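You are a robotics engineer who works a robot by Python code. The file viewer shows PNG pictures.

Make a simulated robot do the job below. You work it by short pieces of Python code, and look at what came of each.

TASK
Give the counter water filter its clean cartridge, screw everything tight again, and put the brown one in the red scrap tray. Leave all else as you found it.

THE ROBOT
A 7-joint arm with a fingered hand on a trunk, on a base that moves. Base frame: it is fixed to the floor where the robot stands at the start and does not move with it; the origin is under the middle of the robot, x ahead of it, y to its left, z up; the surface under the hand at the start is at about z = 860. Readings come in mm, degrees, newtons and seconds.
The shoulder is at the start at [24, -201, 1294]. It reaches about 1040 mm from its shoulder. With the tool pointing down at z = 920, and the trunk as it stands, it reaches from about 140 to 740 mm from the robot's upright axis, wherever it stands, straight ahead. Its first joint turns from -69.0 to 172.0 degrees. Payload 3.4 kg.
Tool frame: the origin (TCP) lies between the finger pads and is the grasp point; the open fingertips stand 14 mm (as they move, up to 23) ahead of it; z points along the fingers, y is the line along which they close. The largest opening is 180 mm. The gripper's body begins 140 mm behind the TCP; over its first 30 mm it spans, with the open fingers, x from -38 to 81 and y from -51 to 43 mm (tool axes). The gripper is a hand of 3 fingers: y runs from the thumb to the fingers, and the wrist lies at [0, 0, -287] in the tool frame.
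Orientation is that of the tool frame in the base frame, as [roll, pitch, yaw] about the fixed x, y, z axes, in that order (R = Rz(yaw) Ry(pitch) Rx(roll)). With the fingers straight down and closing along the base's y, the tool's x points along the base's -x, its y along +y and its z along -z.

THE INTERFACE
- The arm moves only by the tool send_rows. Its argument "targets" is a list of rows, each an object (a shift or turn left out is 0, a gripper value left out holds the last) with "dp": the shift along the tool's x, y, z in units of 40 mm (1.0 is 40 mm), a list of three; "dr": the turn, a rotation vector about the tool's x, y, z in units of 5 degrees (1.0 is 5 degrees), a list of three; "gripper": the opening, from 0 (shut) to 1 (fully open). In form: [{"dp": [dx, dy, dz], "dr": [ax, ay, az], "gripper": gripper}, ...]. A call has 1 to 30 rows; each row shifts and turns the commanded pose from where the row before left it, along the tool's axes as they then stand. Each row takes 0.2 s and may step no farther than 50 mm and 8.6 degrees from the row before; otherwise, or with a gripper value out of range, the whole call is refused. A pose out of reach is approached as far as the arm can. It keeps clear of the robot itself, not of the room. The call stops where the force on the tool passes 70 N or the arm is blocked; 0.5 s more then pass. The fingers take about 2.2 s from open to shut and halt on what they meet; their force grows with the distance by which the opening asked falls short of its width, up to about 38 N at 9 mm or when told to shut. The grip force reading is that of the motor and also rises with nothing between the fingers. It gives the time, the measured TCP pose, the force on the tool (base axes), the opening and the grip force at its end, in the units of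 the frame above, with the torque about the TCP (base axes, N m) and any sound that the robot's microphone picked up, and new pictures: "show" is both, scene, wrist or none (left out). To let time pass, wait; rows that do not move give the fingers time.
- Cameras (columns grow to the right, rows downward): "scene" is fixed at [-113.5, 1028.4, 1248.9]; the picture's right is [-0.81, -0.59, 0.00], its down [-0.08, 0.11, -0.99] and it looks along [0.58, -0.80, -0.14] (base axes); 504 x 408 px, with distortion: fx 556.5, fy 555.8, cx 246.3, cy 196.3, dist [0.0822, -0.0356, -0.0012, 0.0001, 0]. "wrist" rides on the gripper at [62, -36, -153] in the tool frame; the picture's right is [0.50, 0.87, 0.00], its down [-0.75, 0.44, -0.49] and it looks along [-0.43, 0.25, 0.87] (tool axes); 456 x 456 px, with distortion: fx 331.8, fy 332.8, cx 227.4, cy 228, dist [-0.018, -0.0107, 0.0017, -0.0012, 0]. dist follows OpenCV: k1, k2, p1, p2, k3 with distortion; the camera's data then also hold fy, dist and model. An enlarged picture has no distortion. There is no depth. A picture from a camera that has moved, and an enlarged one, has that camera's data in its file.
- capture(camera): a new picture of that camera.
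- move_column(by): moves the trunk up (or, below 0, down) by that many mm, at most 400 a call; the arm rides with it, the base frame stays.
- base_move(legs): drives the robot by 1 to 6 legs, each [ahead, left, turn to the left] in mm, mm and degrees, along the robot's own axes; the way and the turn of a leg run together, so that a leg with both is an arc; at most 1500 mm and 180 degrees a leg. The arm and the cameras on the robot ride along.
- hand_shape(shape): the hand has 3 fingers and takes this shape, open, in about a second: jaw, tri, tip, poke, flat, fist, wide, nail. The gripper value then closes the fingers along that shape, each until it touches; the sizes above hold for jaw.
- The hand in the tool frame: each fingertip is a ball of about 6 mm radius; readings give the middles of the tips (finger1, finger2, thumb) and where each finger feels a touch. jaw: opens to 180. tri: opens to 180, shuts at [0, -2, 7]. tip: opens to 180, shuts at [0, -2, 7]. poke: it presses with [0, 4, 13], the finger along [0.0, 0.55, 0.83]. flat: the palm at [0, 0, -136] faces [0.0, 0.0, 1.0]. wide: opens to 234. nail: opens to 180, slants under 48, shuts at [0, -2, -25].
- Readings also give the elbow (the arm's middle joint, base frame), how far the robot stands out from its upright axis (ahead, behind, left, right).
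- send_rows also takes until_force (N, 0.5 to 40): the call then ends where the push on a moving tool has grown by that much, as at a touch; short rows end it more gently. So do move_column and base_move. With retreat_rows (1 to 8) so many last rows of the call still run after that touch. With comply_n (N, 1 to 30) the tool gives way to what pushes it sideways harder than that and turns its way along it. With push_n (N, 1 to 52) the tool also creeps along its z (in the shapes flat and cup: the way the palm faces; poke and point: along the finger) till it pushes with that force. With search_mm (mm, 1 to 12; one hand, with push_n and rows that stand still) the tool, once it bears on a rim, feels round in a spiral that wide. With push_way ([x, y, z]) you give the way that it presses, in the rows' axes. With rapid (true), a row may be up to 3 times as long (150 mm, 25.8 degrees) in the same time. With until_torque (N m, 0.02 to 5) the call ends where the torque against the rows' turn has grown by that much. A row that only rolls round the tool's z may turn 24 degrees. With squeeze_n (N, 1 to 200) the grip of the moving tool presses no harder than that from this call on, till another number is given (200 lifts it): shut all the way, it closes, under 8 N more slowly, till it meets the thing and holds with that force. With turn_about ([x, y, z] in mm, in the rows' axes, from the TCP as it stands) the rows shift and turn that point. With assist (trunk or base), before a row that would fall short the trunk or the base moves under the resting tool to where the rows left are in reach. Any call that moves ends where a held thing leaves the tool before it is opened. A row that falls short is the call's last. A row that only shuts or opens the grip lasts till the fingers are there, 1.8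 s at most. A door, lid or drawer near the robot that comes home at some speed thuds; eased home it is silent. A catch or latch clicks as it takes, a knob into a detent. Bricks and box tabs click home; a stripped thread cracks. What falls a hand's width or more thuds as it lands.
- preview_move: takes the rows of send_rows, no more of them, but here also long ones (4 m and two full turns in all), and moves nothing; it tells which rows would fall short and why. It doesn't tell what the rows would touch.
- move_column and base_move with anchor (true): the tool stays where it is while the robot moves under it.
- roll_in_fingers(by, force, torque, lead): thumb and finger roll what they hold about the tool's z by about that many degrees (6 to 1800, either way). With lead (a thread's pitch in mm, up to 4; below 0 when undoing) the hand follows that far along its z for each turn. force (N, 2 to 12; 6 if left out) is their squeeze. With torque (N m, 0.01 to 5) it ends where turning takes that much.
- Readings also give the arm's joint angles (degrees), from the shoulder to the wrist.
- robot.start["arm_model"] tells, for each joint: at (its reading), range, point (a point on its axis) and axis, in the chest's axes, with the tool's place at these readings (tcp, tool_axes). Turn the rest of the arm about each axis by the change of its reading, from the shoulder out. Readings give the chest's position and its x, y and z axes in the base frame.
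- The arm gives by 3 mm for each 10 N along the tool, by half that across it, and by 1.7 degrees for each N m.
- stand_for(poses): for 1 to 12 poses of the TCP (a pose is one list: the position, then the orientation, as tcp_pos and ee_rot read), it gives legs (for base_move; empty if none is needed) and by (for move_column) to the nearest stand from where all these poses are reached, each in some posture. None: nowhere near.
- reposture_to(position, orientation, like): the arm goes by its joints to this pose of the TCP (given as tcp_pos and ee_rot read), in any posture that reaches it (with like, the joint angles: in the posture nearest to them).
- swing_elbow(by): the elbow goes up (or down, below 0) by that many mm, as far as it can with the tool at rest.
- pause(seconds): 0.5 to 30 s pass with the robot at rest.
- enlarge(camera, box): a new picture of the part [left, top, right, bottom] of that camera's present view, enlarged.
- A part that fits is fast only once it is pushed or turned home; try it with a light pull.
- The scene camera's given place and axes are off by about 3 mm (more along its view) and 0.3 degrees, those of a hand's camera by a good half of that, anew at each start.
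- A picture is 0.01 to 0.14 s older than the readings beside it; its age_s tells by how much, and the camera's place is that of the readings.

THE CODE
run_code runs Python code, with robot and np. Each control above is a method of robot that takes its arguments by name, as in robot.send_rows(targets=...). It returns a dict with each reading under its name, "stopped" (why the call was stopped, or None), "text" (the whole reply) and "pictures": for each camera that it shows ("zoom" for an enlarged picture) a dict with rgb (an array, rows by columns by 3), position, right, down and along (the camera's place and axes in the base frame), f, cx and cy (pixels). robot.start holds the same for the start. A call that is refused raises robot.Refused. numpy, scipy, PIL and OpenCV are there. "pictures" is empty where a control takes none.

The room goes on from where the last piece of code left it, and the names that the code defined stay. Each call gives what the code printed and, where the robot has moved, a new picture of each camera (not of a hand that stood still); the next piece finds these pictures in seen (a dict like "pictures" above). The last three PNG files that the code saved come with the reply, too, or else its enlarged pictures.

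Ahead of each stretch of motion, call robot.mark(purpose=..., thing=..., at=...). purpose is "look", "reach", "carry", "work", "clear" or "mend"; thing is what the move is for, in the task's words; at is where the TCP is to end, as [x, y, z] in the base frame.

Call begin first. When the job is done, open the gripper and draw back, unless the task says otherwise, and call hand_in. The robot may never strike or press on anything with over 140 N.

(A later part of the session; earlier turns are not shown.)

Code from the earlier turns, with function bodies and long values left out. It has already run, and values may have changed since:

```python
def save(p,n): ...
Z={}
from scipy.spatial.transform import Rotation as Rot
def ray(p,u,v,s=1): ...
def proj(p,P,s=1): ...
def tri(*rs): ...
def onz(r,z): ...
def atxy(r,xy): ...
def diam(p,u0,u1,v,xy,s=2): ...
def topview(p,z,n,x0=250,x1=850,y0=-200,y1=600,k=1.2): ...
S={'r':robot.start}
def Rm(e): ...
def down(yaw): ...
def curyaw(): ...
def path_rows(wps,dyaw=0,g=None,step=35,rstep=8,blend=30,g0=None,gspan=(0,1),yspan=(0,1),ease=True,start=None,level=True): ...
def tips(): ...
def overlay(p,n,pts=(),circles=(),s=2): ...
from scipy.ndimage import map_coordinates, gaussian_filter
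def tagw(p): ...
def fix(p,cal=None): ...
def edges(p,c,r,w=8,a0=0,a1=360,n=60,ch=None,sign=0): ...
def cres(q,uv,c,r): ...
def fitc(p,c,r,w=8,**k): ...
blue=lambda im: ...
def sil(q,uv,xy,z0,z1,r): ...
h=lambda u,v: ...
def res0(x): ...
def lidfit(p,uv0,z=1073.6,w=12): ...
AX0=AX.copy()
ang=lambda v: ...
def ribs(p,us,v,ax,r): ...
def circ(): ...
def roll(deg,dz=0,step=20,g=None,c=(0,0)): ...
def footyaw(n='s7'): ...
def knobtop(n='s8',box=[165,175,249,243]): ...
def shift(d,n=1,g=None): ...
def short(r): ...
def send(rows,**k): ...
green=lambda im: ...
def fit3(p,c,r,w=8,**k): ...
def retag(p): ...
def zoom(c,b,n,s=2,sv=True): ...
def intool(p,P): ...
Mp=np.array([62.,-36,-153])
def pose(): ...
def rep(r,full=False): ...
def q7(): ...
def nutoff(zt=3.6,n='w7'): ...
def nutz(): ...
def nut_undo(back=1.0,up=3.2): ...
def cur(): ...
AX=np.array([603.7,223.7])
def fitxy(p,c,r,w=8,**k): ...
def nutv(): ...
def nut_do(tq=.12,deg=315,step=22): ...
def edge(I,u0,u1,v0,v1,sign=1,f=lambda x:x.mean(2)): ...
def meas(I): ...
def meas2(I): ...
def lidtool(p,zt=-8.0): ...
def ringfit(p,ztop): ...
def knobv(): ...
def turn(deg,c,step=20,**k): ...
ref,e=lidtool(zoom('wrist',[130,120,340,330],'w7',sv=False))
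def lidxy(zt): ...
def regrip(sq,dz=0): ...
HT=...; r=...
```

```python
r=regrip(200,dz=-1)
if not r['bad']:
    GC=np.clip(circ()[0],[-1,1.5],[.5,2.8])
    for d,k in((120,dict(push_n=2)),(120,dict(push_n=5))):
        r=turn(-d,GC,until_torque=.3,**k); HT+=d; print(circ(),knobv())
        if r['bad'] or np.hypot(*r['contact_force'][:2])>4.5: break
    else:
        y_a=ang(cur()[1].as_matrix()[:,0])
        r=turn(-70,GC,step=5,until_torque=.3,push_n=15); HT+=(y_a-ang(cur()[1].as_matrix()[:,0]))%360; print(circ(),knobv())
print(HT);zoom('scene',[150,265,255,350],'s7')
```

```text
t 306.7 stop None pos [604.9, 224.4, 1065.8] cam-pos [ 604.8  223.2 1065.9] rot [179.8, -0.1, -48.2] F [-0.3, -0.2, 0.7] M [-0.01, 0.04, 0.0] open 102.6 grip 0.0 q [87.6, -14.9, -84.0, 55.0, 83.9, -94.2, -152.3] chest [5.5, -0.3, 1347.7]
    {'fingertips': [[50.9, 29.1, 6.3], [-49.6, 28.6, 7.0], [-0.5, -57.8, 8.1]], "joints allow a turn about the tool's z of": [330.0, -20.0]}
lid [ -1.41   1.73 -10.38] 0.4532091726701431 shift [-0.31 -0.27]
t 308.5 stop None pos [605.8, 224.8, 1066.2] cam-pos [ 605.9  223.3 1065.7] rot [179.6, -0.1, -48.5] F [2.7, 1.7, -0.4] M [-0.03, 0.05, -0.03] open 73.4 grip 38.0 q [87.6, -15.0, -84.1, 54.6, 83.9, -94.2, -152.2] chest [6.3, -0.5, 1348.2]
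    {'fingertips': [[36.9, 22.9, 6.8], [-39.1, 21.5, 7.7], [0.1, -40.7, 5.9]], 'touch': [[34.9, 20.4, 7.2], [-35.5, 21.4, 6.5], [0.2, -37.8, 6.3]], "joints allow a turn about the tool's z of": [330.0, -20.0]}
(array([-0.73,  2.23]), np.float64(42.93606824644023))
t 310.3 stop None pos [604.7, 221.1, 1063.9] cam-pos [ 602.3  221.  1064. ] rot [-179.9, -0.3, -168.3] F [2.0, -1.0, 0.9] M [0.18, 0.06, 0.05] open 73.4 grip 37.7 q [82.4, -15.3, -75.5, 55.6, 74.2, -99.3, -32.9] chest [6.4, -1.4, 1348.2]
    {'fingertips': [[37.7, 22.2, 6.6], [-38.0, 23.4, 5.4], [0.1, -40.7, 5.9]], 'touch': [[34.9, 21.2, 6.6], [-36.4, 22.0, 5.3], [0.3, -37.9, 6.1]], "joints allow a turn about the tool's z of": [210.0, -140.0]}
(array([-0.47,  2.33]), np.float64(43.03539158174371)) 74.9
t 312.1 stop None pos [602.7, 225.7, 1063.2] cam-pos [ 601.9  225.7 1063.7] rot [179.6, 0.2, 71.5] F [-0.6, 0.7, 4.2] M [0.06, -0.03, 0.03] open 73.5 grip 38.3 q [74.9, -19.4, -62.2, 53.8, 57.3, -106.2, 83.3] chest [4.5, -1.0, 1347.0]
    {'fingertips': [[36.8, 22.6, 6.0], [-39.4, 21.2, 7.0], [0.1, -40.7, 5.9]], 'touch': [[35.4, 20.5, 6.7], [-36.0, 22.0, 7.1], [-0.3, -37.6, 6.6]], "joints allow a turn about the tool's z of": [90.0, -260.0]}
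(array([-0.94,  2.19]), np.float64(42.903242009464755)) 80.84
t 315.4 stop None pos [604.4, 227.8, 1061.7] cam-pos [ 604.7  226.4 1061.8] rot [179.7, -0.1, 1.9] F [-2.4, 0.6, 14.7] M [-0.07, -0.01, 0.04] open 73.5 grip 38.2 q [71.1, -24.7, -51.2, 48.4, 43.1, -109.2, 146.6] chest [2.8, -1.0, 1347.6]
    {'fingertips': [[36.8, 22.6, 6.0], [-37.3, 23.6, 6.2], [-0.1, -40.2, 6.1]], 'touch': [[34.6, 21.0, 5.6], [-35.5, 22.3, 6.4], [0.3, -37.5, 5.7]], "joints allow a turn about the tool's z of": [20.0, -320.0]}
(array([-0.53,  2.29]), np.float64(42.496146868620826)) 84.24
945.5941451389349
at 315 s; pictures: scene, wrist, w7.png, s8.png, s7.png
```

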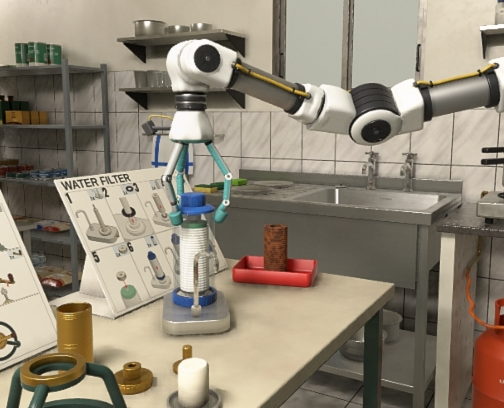

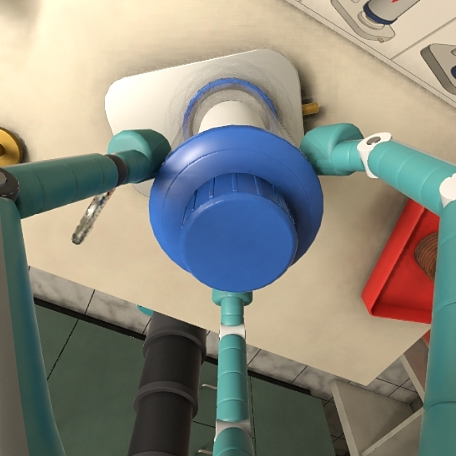

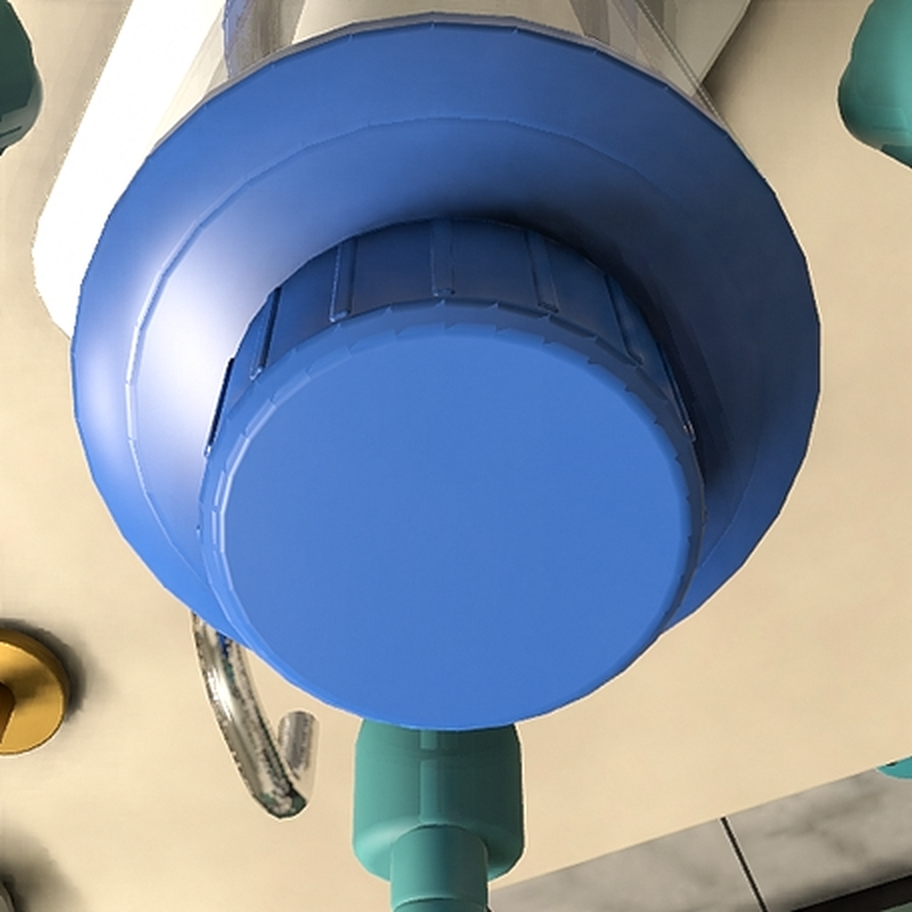

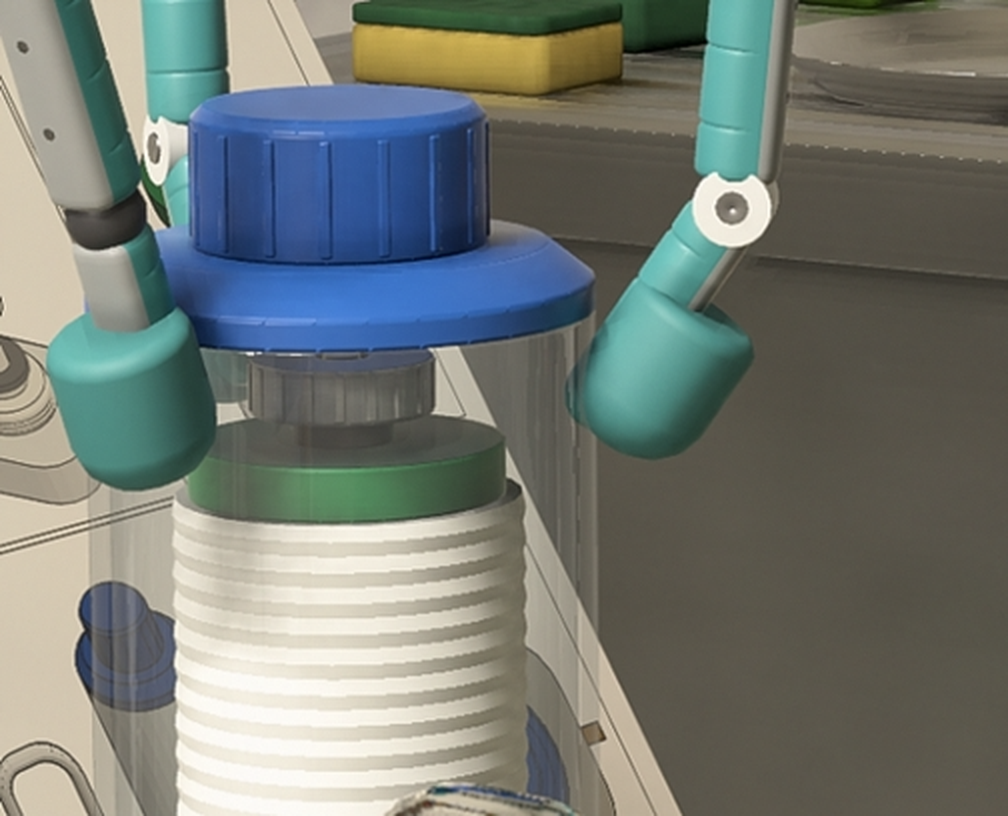

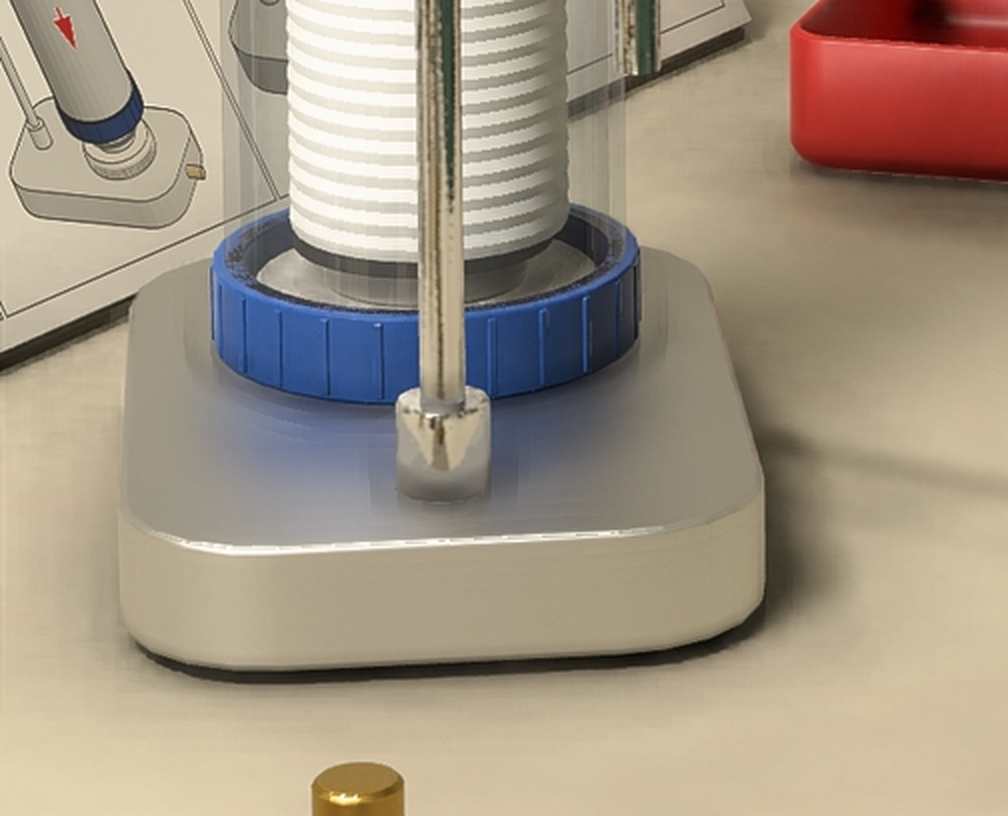

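```python
def heights(p,ax):
    q=fix(p); u=int(round(proj(q,[*ax,1080])[0,0])); v=lambda P:proj(q,P)[0,1]
    w=np.array([-113.5,1028.4])-ax; w/=np.linalg.norm(w); out={}
    for n,rad,z,sg,f in(('knobtop',-22,1102,1,blue),('lidbot',41.2,1069,-1,blue),('greenbot',25.8,1039,-1,green),('greentop',25.8,1047.5,1,green)):
        xy=ax+w*rad; v0=int(v([*xy,z])); e=edge(p,u-8,u+8,v0-7,v0+8,sg,f); out[n]=round(float(ray(q,u,e)[0][2]+ray(q,u,e)[1][2]*np.linalg.norm(xy-q['position'][:2])/np.linalg.norm(ray(q,u,e)[1][:2])),2)
    return out
print('start',heights(Z['s1'],AX0)); print('now',heights(Z['s8'],AX))
ribs0=(ribs(Z['s1'],[388,440,499,556,603],215,AX0,24.2)%22.5).mean()-111.4
print(ribs(Z['s8'],[222,268,326,384,438],200,AX,24.2)%22.5, ribs(Z['s7'],[246,279,326,380,492,543,587],360,AX,44.2)%15)
sp=onz(ray(fix(Z['s7']),443,401,2),906); print(sp,ang(sp[:2]-AX))
```

```text
start {'knobtop': 1102.38, 'lidbot': 1068.64, 'greenbot': 1039.11, 'greentop': 1048.11}
now {'knobtop': 1103.45, 'lidbot': 1069.77, 'greenbot': 1039.33, 'greentop': 1048.13}
[15.74 15.33 15.49 15.04 16.4 ] [3.92 1.74 1.37 1.06 0.29 0.17 0.9 ]
[541.7 287.2 906. ] 134.31522249299087
at 315 s; pictures: none, as the robot has not moved
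```

```python
def regrip(sq,deg,dz=0):
    r=send([{'gripper':104/180}]+roll(deg,dz=dz,step=23.9,c=(0,1.8)))
    if r['bad']: return r
    o,e=lidtool(zoom('wrist',[130,120,340,330],'w7',sv=False),-10); d=o[:2]-np.array([-1.1,2.2]); print('lid',o,e,'shift',d)
    if np.linalg.norm(d)>4.5: r['bad']=True; return r
    r=send([{'dp':[d[0]/40,d[1]/40,0]},{'gripper':0}],squeeze_n=sq); print(circ()); return r
r=regrip(200,240,dz=4)
if not r['bad']:
    GC=np.clip(circ()[0],[-1,1.5],[.5,2.8]); y_a=ang(cur()[1].as_matrix()[:,0])
    r=turn(-80,GC,step=16,until_torque=.25,push_n=8); print(circ(),knobv())
    if not r['bad']:
        r=turn(-80,GC,step=4,until_torque=.3,push_n=16)
    HT+=(y_a-ang(cur()[1].as_matrix()[:,0]))%360; print(circ(),knobv(),heights(Z['s8'],AX))
print(HT);zoom('scene',[150,265,255,350],'s7')
```

```text
t 320.2 stop None pos [607.8, 223.1, 1058.7] cam-pos [ 607.4  222.  1058.1] rot [-179.9, -0.1, -118.0] F [-0.3, 0.5, 0.0] M [0.0, 0.0, 0.0] open 102.6 grip 0.0 q [84.9, -15.0, -82.6, 54.5, 80.5, -94.1, -83.3] chest [4.7, -1.3, 1356.6]
    {'fingertips': [[50.4, 29.1, 7.3], [-51.2, 29.3, 7.1], [-0.1, -57.6, 7.4]], "joints allow a turn about the tool's z of": [260.0, -80.0]}
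lid [  0.07   4.49 -15.61] 0.3864481619979158 shift [1.17 2.29]
t 322.2 stop None pos [606.7, 222.8, 1059.8] cam-pos [ 605.   222.1 1057.8] rot [179.9, 0.1, -118.2] F [1.7, -0.9, 0.7] M [0.07, 0.03, -0.06] open 73.5 grip 37.7 q [84.8, -14.6, -82.5, 55.4, 80.5, -94.3, -82.5] chest [5.6, -1.0, 1357.1]
    {'fingertips': [[38.0, 22.5, 6.5], [-38.3, 22.4, 6.9], [-0.2, -41.5, 5.7]], 'touch': [[34.4, 21.5, 6.9], [-36.0, 21.8, 7.5], [-0.4, -38.0, 6.2]], "joints allow a turn about the tool's z of": [260.0, -90.0]}
(array([-0.12,  1.85]), np.float64(43.35442568172816))
t 323.8 stop None pos [602.3, 221.7, 1058.0] cam-pos [ 600.9  221.9 1056.5] rot [179.9, 0.0, 162.0] F [0.1, -1.1, 7.8] M [0.07, 0.01, 0.01] open 73.5 grip 38.6 q [80.6, -15.0, -76.1, 56.1, 72.8, -98.0, -3.3] chest [4.7, -1.2, 1357.5]
    {'fingertips': [[38.0, 22.5, 6.5], [-38.3, 22.4, 6.9], [-0.5, -40.5, 6.4]], 'touch': [[35.6, 21.2, 6.6], [-36.3, 20.6, 7.3], [0.1, -37.9, 5.8]], "joints allow a turn about the tool's z of": [180.0, -170.0]}
(array([-0.12,  2.53]), np.float64(43.03569214509086)) 86.06
t 327.3 stop stopped in row 14: the torque grew by the amount asked; the commanded pose is now the measured one pos [602.6, 222.8, 1057.5] cam-pos [ 600.6  222.6 1056.9] rot [179.9, -0.2, 112.9] F [-3.3, -2.4, 2.5] M [-0.02, -0.07, 0.13] open 73.8 grip 38.2 q [77.6, -16.5, -70.7, 55.3, 66.4, -101.0, 44.4] chest [4.4, -1.5, 1357.3]
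    {'fingertips': [[38.0, 22.5, 6.5], [-38.3, 22.4, 6.9], [0.2, -41.9, 6.4]], 'touch': [[35.9, 21.1, 7.3], [-34.4, 20.5, 7.0], [-0.4, -37.9, 6.6]], "joints allow a turn about the tool's z of": [130.0, -220.0], 'stopped in row 14': 'the torque grew by the amount asked; the commanded pose is now the measured one'}
(array([-0.12,  1.58]), np.float64(43.4840575335183)) 90.8 {'knobtop': 1102.37, 'lidbot': 1068.74, 'greenbot': 1039.33, 'greentop': 1048.09}
1074.45089222683
at 327 s; pictures: scene, wrist, s8.png, s7.png
```

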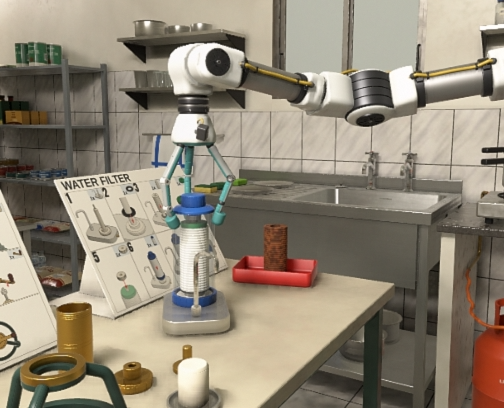

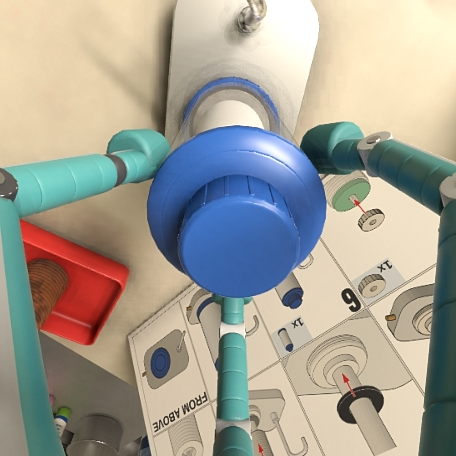

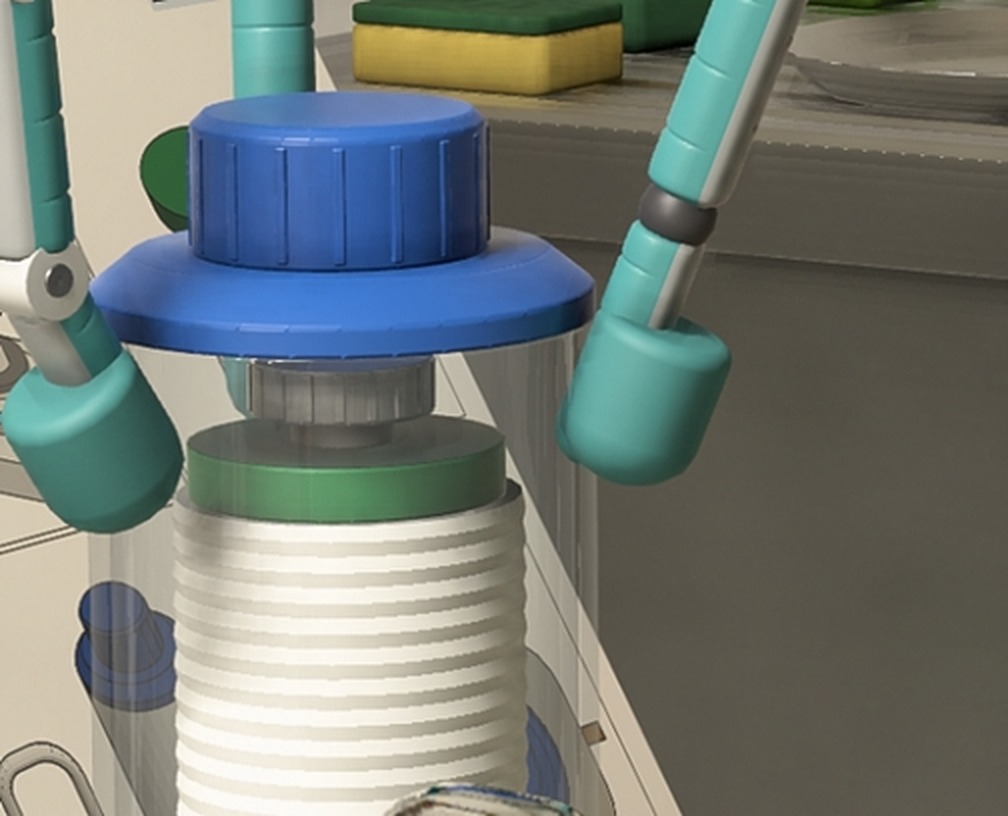

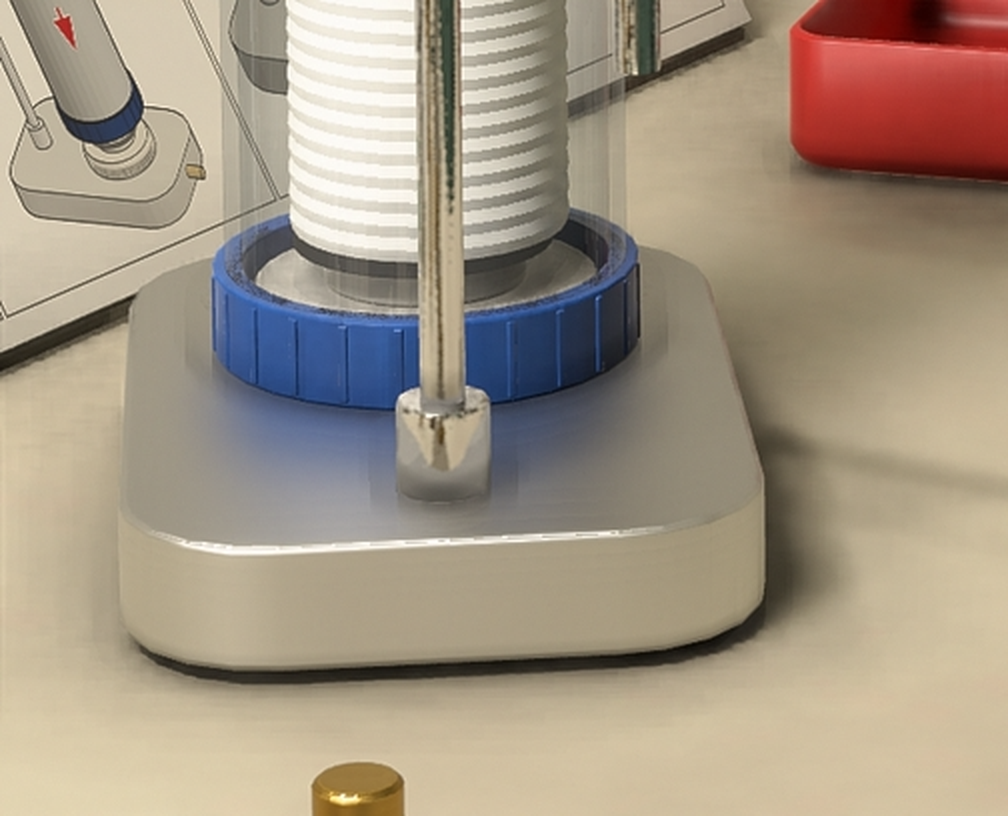

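```python
def ribphase(p,ax,r,z0,z1,n):
    """angle (deg, mod 360/n) of the ribs on the side that faces the scene camera"""
    q=fix(p); a0=ang(np.array([-113.5,1028.4])-ax); t=np.radians(np.arange(a0-50,a0+50,.25)); I=np.asarray(p['rgb']).astype(float)[...,2]; acc=0
    for z in np.linspace(z0,z1,8):
        uv=proj(q,np.c_[ax[0]+r*np.cos(t),ax[1]+r*np.sin(t),np.full(len(t),z)]); acc=acc+map_coordinates(I,[uv[:,1],uv[:,0]],order=1)
    g=np.abs(np.gradient(gaussian_filter(acc,2))); g=np.minimum(g,np.percentile(g,97))
    return (np.degrees(np.angle((g*np.exp(1j*n*t)).sum()))/n)%(360/n)
print('start rel',(ribphase(Z['s1'],AX0,24.2,1086,1097,16)-111.4)%22.5,'now rel',(ribphase(Z['s8'],AX,24.2,1086,1097,16)-134.6)%22.5)
for i in range(4):
    r=turn(-3.5,(-.1,2.0),step=1.8,until_torque=.55,push_n=18); knobv()
    T=np.array(r['fingertips']); print('Mz',r['moment'][2],'rel',(ribphase(Z['s8'],AX,24.2,1086,1097,16)-134.6)%22.5,'finger angles',[round(ang(t[:2]-circ()[0]),1) for t in T])
    if r['bad'] or r['moment'][2]>.5: break
zoom('scene',[150,265,255,350],'s7')
```

```text
start rel 22.4462099282908 now rel 21.320759731096672
t 328.3 stop None pos [601.1, 222.5, 1056.5] cam-pos [ 599.9  222.9 1055.3] rot [179.6, -0.3, 109.7] F [1.4, -0.6, 14.5] M [0.01, -0.12, 0.41] open 73.9 grip 37.5 q [77.0, -16.3, -70.3, 55.9, 65.7, -101.2, 47.7] chest [3.7, -2.3, 1356.3]
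    {'fingertips': [[40.0, 23.2, 6.2], [-37.5, 24.2, 5.3], [0.4, -40.1, 5.2]], 'touch': [[37.3, 21.8, 6.1], [-34.5, 22.4, 6.5], [0.4, -37.3, 5.0]], "joints allow a turn about the tool's z of": [130.0, -220.0]}
Mz 0.41 rel 19.82700458720764 finger angles [np.float64(26.7), np.float64(151.8), np.float64(-90.8)]
t 329.1 stop None pos [601.2, 223.0, 1056.3] cam-pos [ 600.1  222.1 1056.9] rot [179.7, -0.1, 106.5] F [-0.3, -1.9, 16.9] M [0.01, -0.07, 0.43] open 74.1 grip 37.8 q [77.0, -16.7, -70.0, 55.1, 65.3, -101.2, 50.5] chest [2.9, -2.8, 1357.5]
    {'fingertips': [[38.0, 23.1, 5.8], [-36.6, 23.1, 6.1], [0.4, -40.1, 5.2]], 'touch': [[36.1, 21.0, 5.3], [-34.5, 21.9, 5.3], [-0.7, -37.1, 4.8]], "joints allow a turn about the tool's z of": [130.0, -220.0]}
Mz 0.43 rel 16.79933515779564 finger angles [np.float64(28.9), np.float64(151.1), np.float64(-90.4)]
t 330.1 stop None pos [600.5, 221.7, 1055.4] cam-pos [ 600.3  221.9 1054.2] rot [179.4, -0.3, 102.8] F [-0.9, -1.6, 17.1] M [0.03, -0.05, 0.37] open 74.1 grip 38.0 q [76.4, -16.3, -69.5, 56.2, 64.5, -101.5, 54.5] chest [2.7, -2.7, 1357.5]
    {'fingertips': [[41.0, 21.9, 5.7], [-34.9, 25.2, 5.7], [0.0, -38.9, 5.1]], 'touch': [[37.6, 20.4, 6.3], [-32.9, 23.8, 5.6], [-0.2, -36.9, 5.4]], "joints allow a turn about the tool's z of": [120.0, -230.0]}
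Mz 0.37 rel 15.11262931381522 finger angles [np.float64(25.0), np.float64(150.1), np.float64(-92.9)]
t 331.1 stop None pos [601.1, 220.1, 1056.2] cam-pos [ 599.3  220.3 1055.3] rot [179.4, -0.3, 100.0] F [-0.5, -2.6, 16.8] M [0.13, -0.02, 0.5] open 73.7 grip 38.4 q [76.2, -16.3, -69.1, 56.1, 64.2, -101.7, 57.0] chest [2.6, -3.0, 1357.5]
    {'fingertips': [[42.0, 20.2, 6.9], [-33.5, 26.4, 6.3], [0.0, -38.9, 5.1]], 'touch': [[40.6, 18.6, 6.2], [-30.8, 25.4, 6.1], [0.2, -37.1, 5.1]], "joints allow a turn about the tool's z of": [120.0, -230.0]}
Mz 0.5 rel 14.555659068584305 finger angles [np.float64(22.7), np.float64(147.9), np.float64(-93.5)]
at 331 s; pictures: scene, wrist, s8.png, s7.png
```

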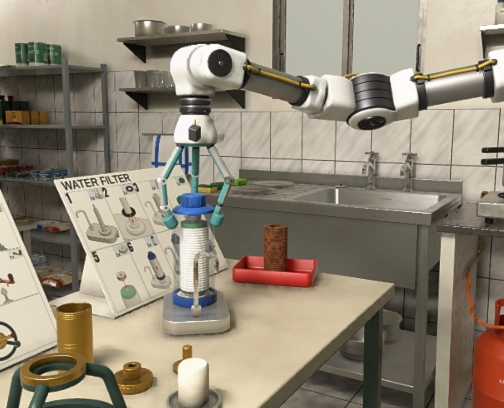

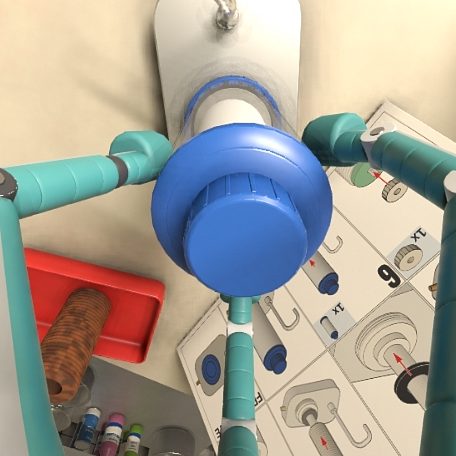

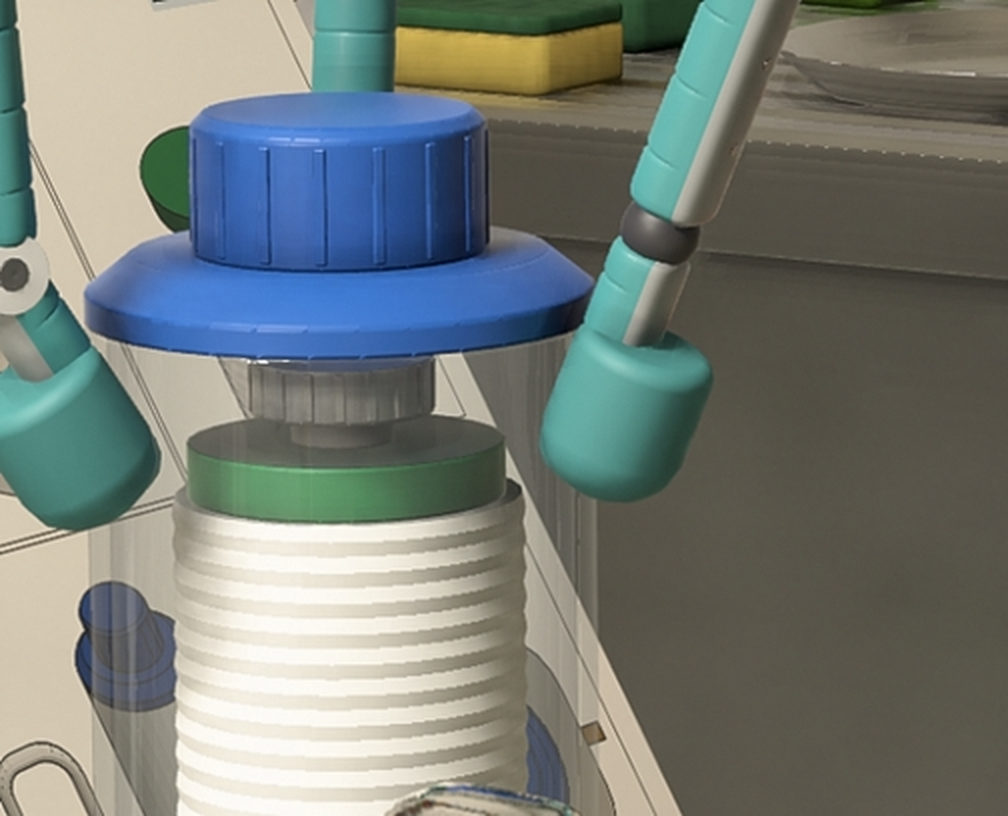

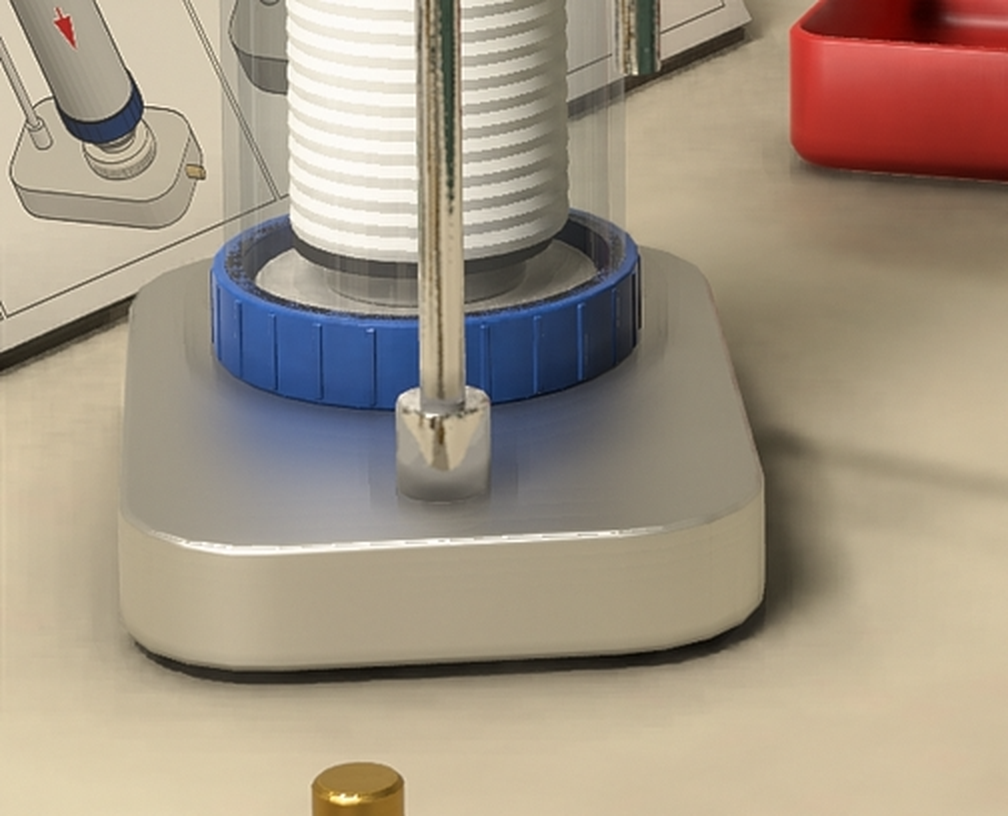

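```python
r=send(roll(5,dz=5,step=2.5,c=(0,2.0))+[{},{}])
knobv(); T=np.array(r['fingertips']); print(circ(),'rel',(ribphase(Z['s8'],AX,24.2,1086,1097,16)-134.6)%22.5,[round(ang(t[:2]-circ()[0]),1) for t in T],heights(Z['s8'],AX))
zoom('scene',[150,265,255,350],'s7')
```

```text
t 332.2 stop None pos [600.8, 221.2, 1056.9] cam-pos [ 600.5  220.2 1054.8] rot [179.7, -0.2, 103.2] F [-0.7, 0.1, 8.9] M [0.08, -0.09, -0.24] open 74.1 grip 38.2 q [78.2, -15.3, -72.3, 56.9, 68.3, -100.2, 55.2] chest [3.5, -1.7, 1356.7]
    {'mean force': [0.0, -0.35, 9.19], 'fingertips': [[40.6, 21.8, 6.8], [-34.7, 24.8, 5.5], [0.0, -38.9, 5.1]], 'touch': [[37.6, 21.2, 5.8], [-32.5, 24.0, 6.4], [-0.2, -36.5, 4.3]], "joints allow a turn about the tool's z of": [120.0, -220.0]}
(array([2.16, 3.58]), np.float64(42.53536855833133)) rel 14.461479853922839 [np.float64(25.4), np.float64(150.1), np.float64(-92.9)] {'knobtop': 1102.31, 'lidbot': 1068.68, 'greenbot': 1039.32, 'greentop': 1048.09}
at 332 s; pictures: scene, wrist, s8.png, s7.png
```

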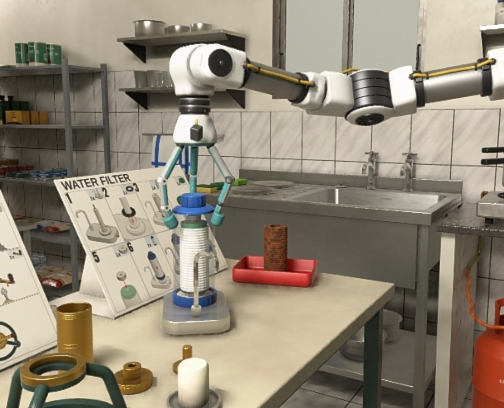

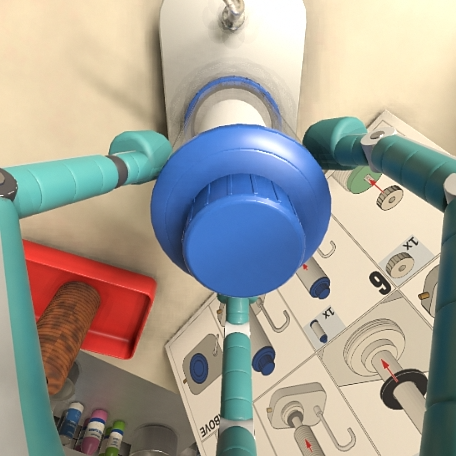

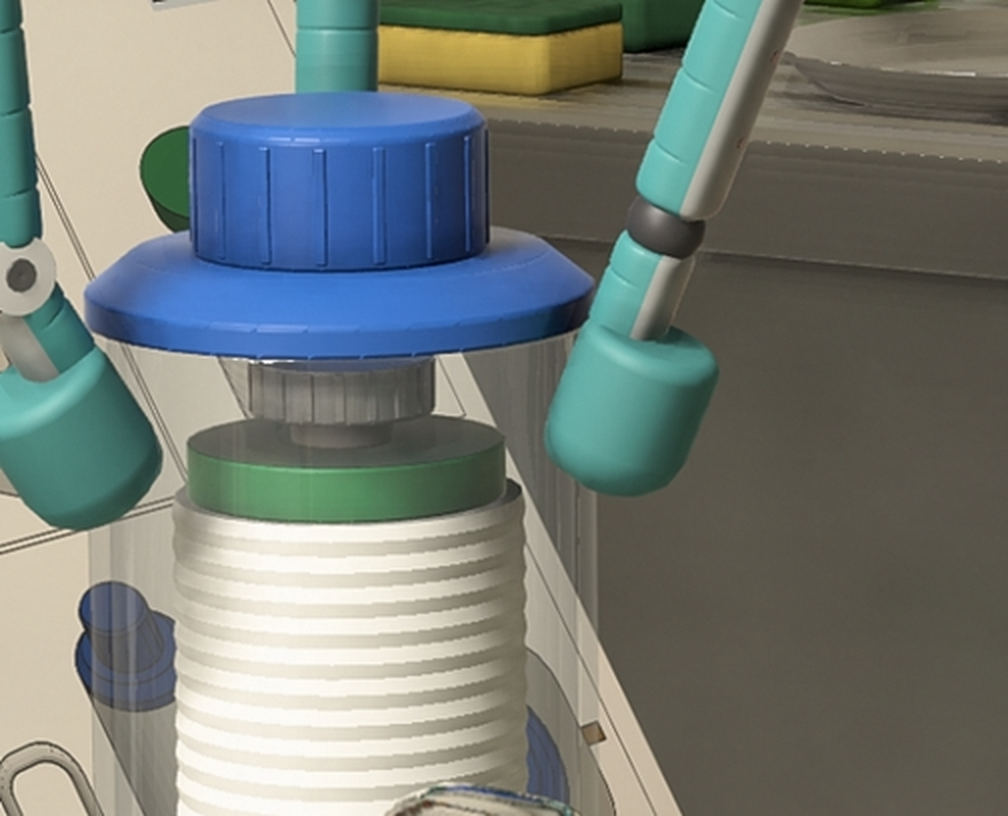

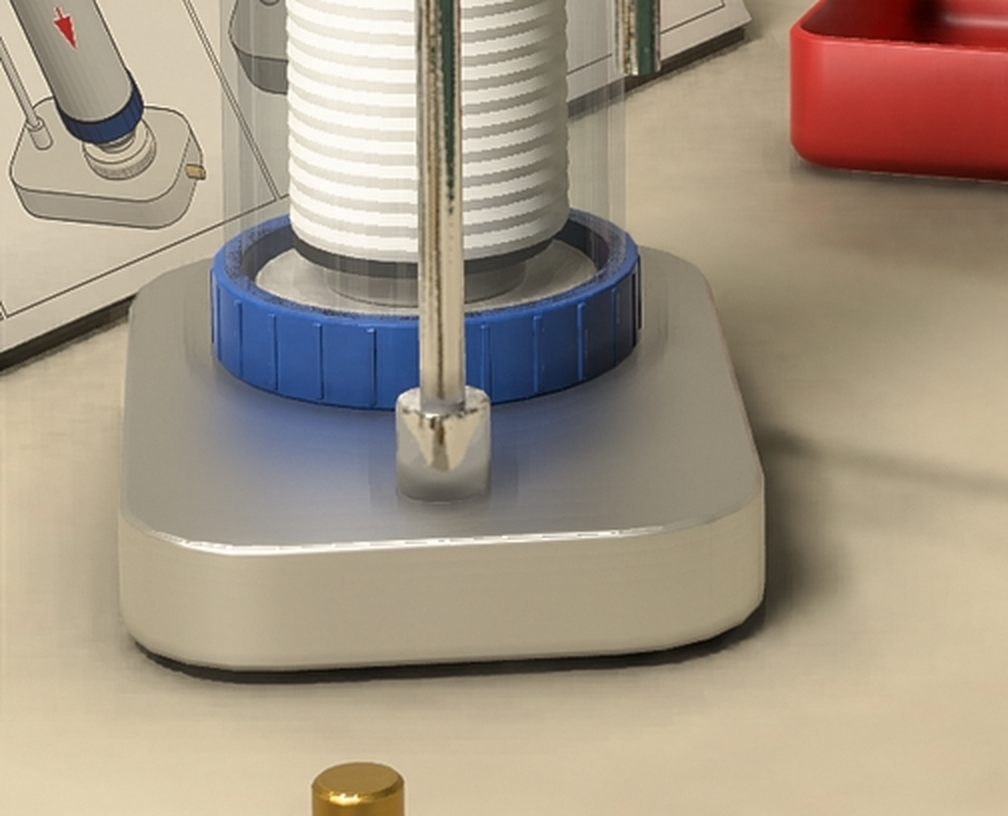

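```python
print(S['r']['text'])
p=zoom('scene',[120,150,320,380],'now1')
```

```text
clock: 332.2
tcp_pos: [600.8, 221.2, 1056.9]
ee_rot: [179.7, -0.2, 103.2]
contact_force: [-0.7, 0.1, 8.9]
mean force: [0.0, -0.35, 9.19]
moment: [0.08, -0.09, -0.24]
opening: 74.1
gripper_force: 38.2
shape: tip
fingertips: [[40.6, 21.8, 6.8], [-34.7, 24.8, 5.5], [0.0, -38.9, 5.1]]
touch: [[37.6, 21.2, 5.8], [-32.5, 24.0, 6.4], [-0.2, -36.5, 4.3]]
joint angles: [78.2, -15.3, -72.3, 56.9, 68.3, -100.2, 55.2]
elbow: [376.1, -71.0, 1293.2]
joints allow a turn about the tool's z of: [120.0, -220.0]
trunk travel left (down, up): [-463.0, 79.0]
robot x, y, heading: [-1.7, -1.0, 0.1]
stands out: [664.0, 260.0, 303.0, 275.0]
chest position: [3.5, -1.7, 1356.7]
chest axes: [[1.0, 0.0, -0.0055], [0.0, 1.0, 0.0012], [0.0055, -0.0012, 1.0]]
at 332 s; pictures: now1.png
```

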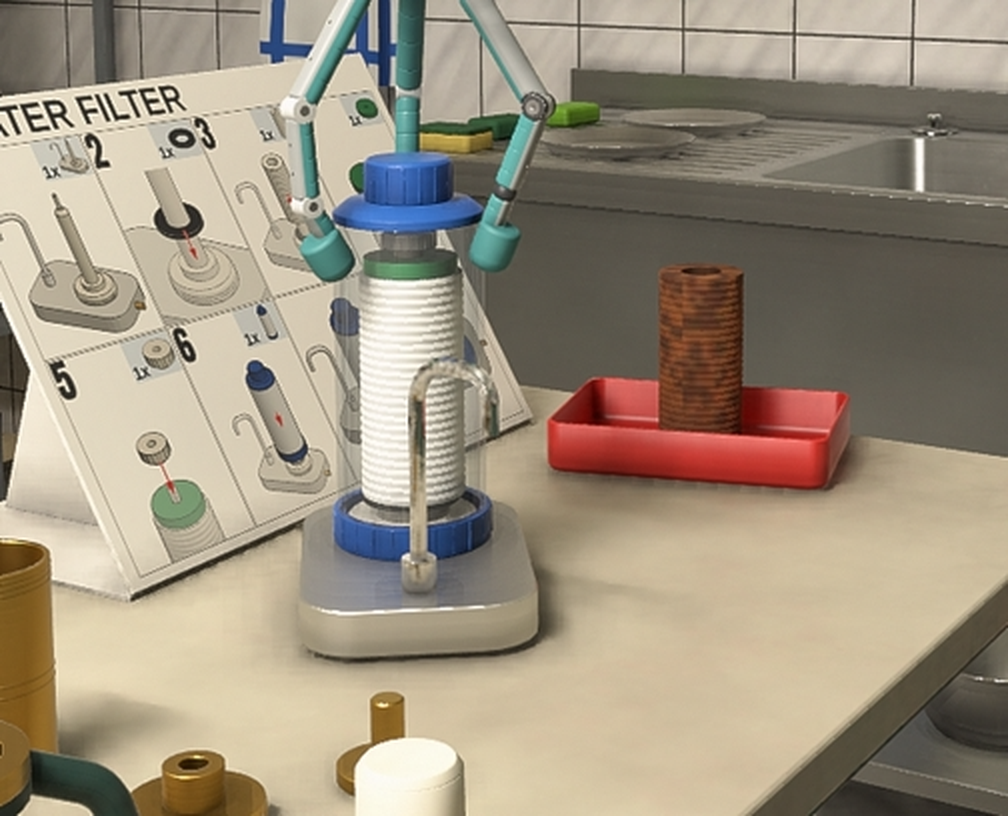

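```python
p0,R0=cur(); print(p0)
robot.mark(purpose='mend',thing='counter water filter, back to its place',at=[569.7,219.0,1056.0])
c,_=circ(); print(c)
rows=roll(-1.5,dz=11,step=0.4,c=c)
r=send(rows+[{},{}])
print(r['text'])
p=zoom('scene',[150,265,255,350],'foot1')
```

```text
[ 600.63  220.72 1055.84]
[2.16 3.58]
t 333.5 stop None pos [601.1, 220.7, 1058.2] cam-pos [ 600.3  220.5 1056.9] rot [179.8, -0.4, 101.5] F [-2.4, -1.2, -12.4] M [0.02, -0.1, -0.2] open 74.0 grip 37.9 q [79.3, -14.2, -74.9, 58.2, 71.2, -98.8, 57.9] chest [7.0, -0.6, 1361.8]
    {'mean force': [-1.88, -0.76, -10.94], 'fingertips': [[42.4, 19.3, 5.6], [-33.8, 25.7, 6.5], [-0.5, -39.9, 5.1]], 'touch': [[39.9, 19.4, 5.4], [-31.2, 23.8, 6.1], [0.0, -36.7, 4.9]], "joints allow a turn about the tool's z of": [120.0, -230.0]}
clock: 333.5
tcp_pos: [601.1, 220.7, 1058.2]
ee_rot: [179.8, -0.4, 101.5]
contact_force: [-2.4, -1.2, -12.4]
mean force: [-1.88, -0.76, -10.94]
moment: [0.02, -0.1, -0.2]
opening: 74.0
gripper_force: 37.9
shape: tip
fingertips: [[42.4, 19.3, 5.6], [-33.8, 25.7, 6.5], [-0.5, -39.9, 5.1]]
touch: [[39.9, 19.4, 5.4], [-31.2, 23.8, 6.1], [0.0, -36.7, 4.9]]
joint angles: [79.3, -14.2, -74.9, 58.2, 71.2, -98.8, 57.9]
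elbow: [379.4, -72.9, 1300.6]
joints allow a turn about the tool's z of: [120.0, -230.0]
trunk travel left (down, up): [-463.0, 79.0]
robot x, y, heading: [-1.7, -1.0, 0.1]
stands out: [663.0, 260.0, 302.0, 273.0]
chest position: [7.0, -0.6, 1361.8]
chest axes: [[1.0, 0.0, -0.0075], [0.0, 1.0, 0.0003], [0.0075, -0.0003, 1.0]]
at 334 s; pictures: scene, wrist, foot1.png
```

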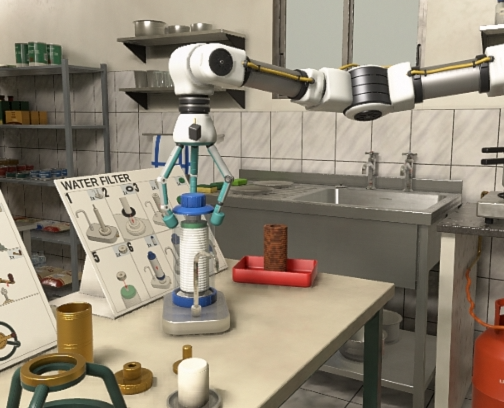

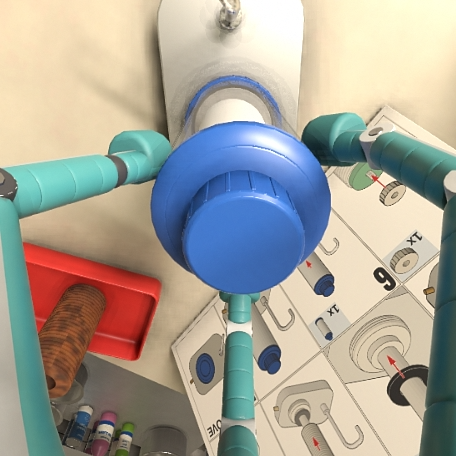

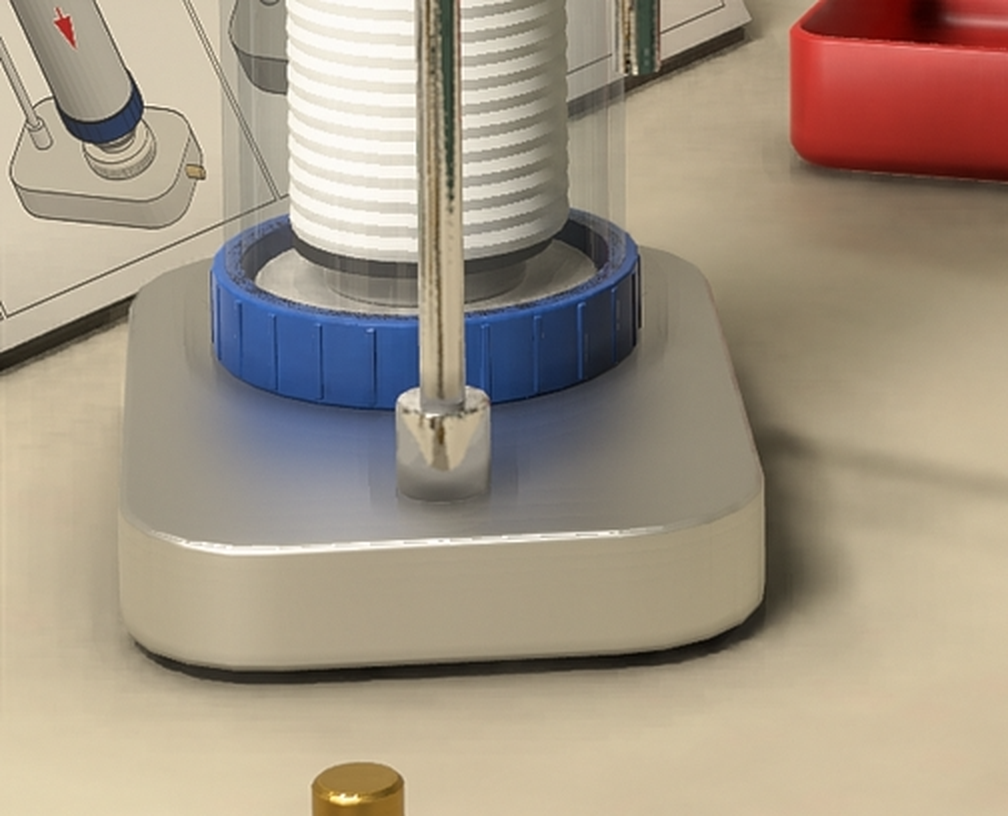

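```python
c,_=circ(); print(c)
rows=roll(-3,dz=8,step=0.8,c=c)
r=send(rows+[{},{}])
p=zoom('scene',[150,265,255,350],'foot2')
```

```text
[2.66 2.96]
t 334.9 stop None pos [603.0, 222.5, 1061.8] cam-pos [ 601.8  222.8 1060.6] rot [179.9, 0.5, 98.9] F [-0.9, 0.2, -24.5] M [-0.25, -0.24, 0.01] open 73.8 grip 37.6 q [79.7, -14.7, -74.6, 58.2, 70.9, -99.7, 60.9] chest [9.5, 1.5, 1360.3]
    {'mean force': [-0.01, 0.37, -23.54], 'fingertips': [[42.2, 20.3, 7.0], [-32.9, 26.0, 6.4], [-0.3, -38.9, 4.7]], 'touch': [[40.0, 18.9, 7.0], [-29.8, 25.1, 5.9], [-0.5, -36.6, 4.9]], "joints allow a turn about the tool's z of": [120.0, -230.0]}
at 335 s; pictures: scene, wrist, foot2.png
```

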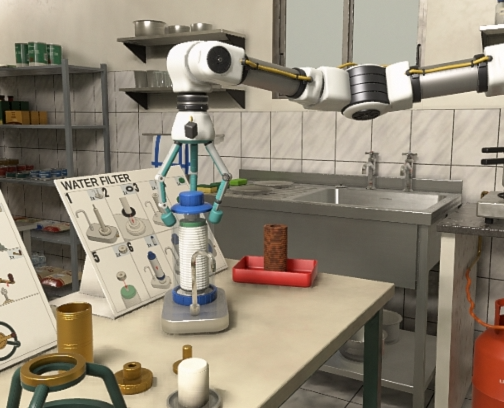

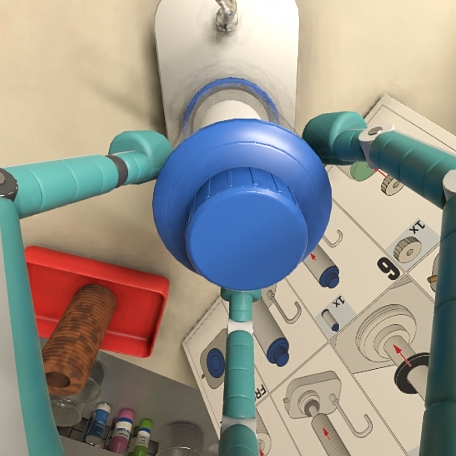

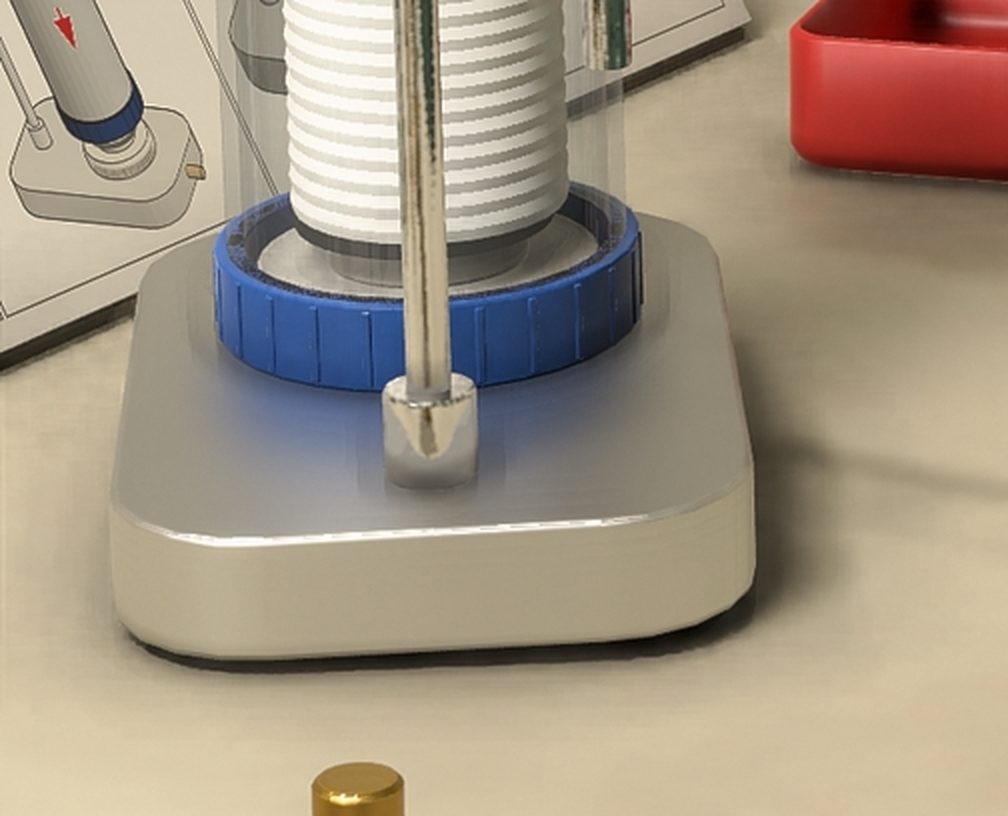

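```python
p0,R0=cur(); c,_=circ()
cb=p0+R0.apply([c[0],c[1],0]); print('grip centre',cb)
d=np.array([-31.1-1.0,-1.9,0.]); n=6; deg=-20.4
rows=[];Rp=R0;pp=p0.copy()
us=[.04,.2,.45,.72,.92,1.0]; zs=[4,6,6,6,5,3]
for u,z in zip(us,zs):
    R=Rot.from_euler('z',deg*u,degrees=True)*R0
    p=cb+d*u+np.array([0,0,z])-R.apply([c[0],c[1],0])
    rows.append({'dp':(Rp.inv().apply(p-pp)/40).tolist(),'dr':((Rp.inv()*R).as_rotvec(degrees=True)/5).tolist()}); Rp,pp=R,p
print(robot.preview_move(targets=rows)['text'])
r=send(rows)
p=zoom('scene',[150,265,255,350],'foot3')
from PIL import Image
a=np.asarray(Z['s2']['rgb']); b=np.asarray(Z['foot3']['rgb']); print(a.shape,b.shape)
Image.fromarray(np.hstack([a,b])).save('cmp.png')
```

```text
grip centre [ 605.36  226.32 1061.18]
every row is in reach
fingertips at the last pose, as now bent (base frame): [[596.0, 259.0, 1066.0], [587.0, 183.0, 1067.0], [530.0, 228.0, 1068.0]]
t 336.8 stop None pos [568.2, 221.5, 1071.7] cam-pos [ 568.9  221.1 1071.8] rot [-179.8, 0.4, 78.6] F [-0.4, 0.0, -23.4] M [-0.35, -0.1, -0.01] open 73.8 grip 38.1 q [80.8, -11.1, -75.4, 68.6, 75.1, -102.0, 88.4] chest [10.2, 0.9, 1353.4]
    {'fingertips': [[42.6, 22.0, 7.2], [-32.9, 26.0, 6.4], [-0.3, -38.9, 4.7]], 'touch': [[41.0, 18.9, 6.8], [-31.2, 24.8, 6.3], [0.1, -36.9, 5.0]], "joints allow a turn about the tool's z of": [90.0, -260.0]}
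(408, 504, 3) (408, 504, 3)
at 337 s; pictures: scene, wrist, foot3.png, cmp.png
```

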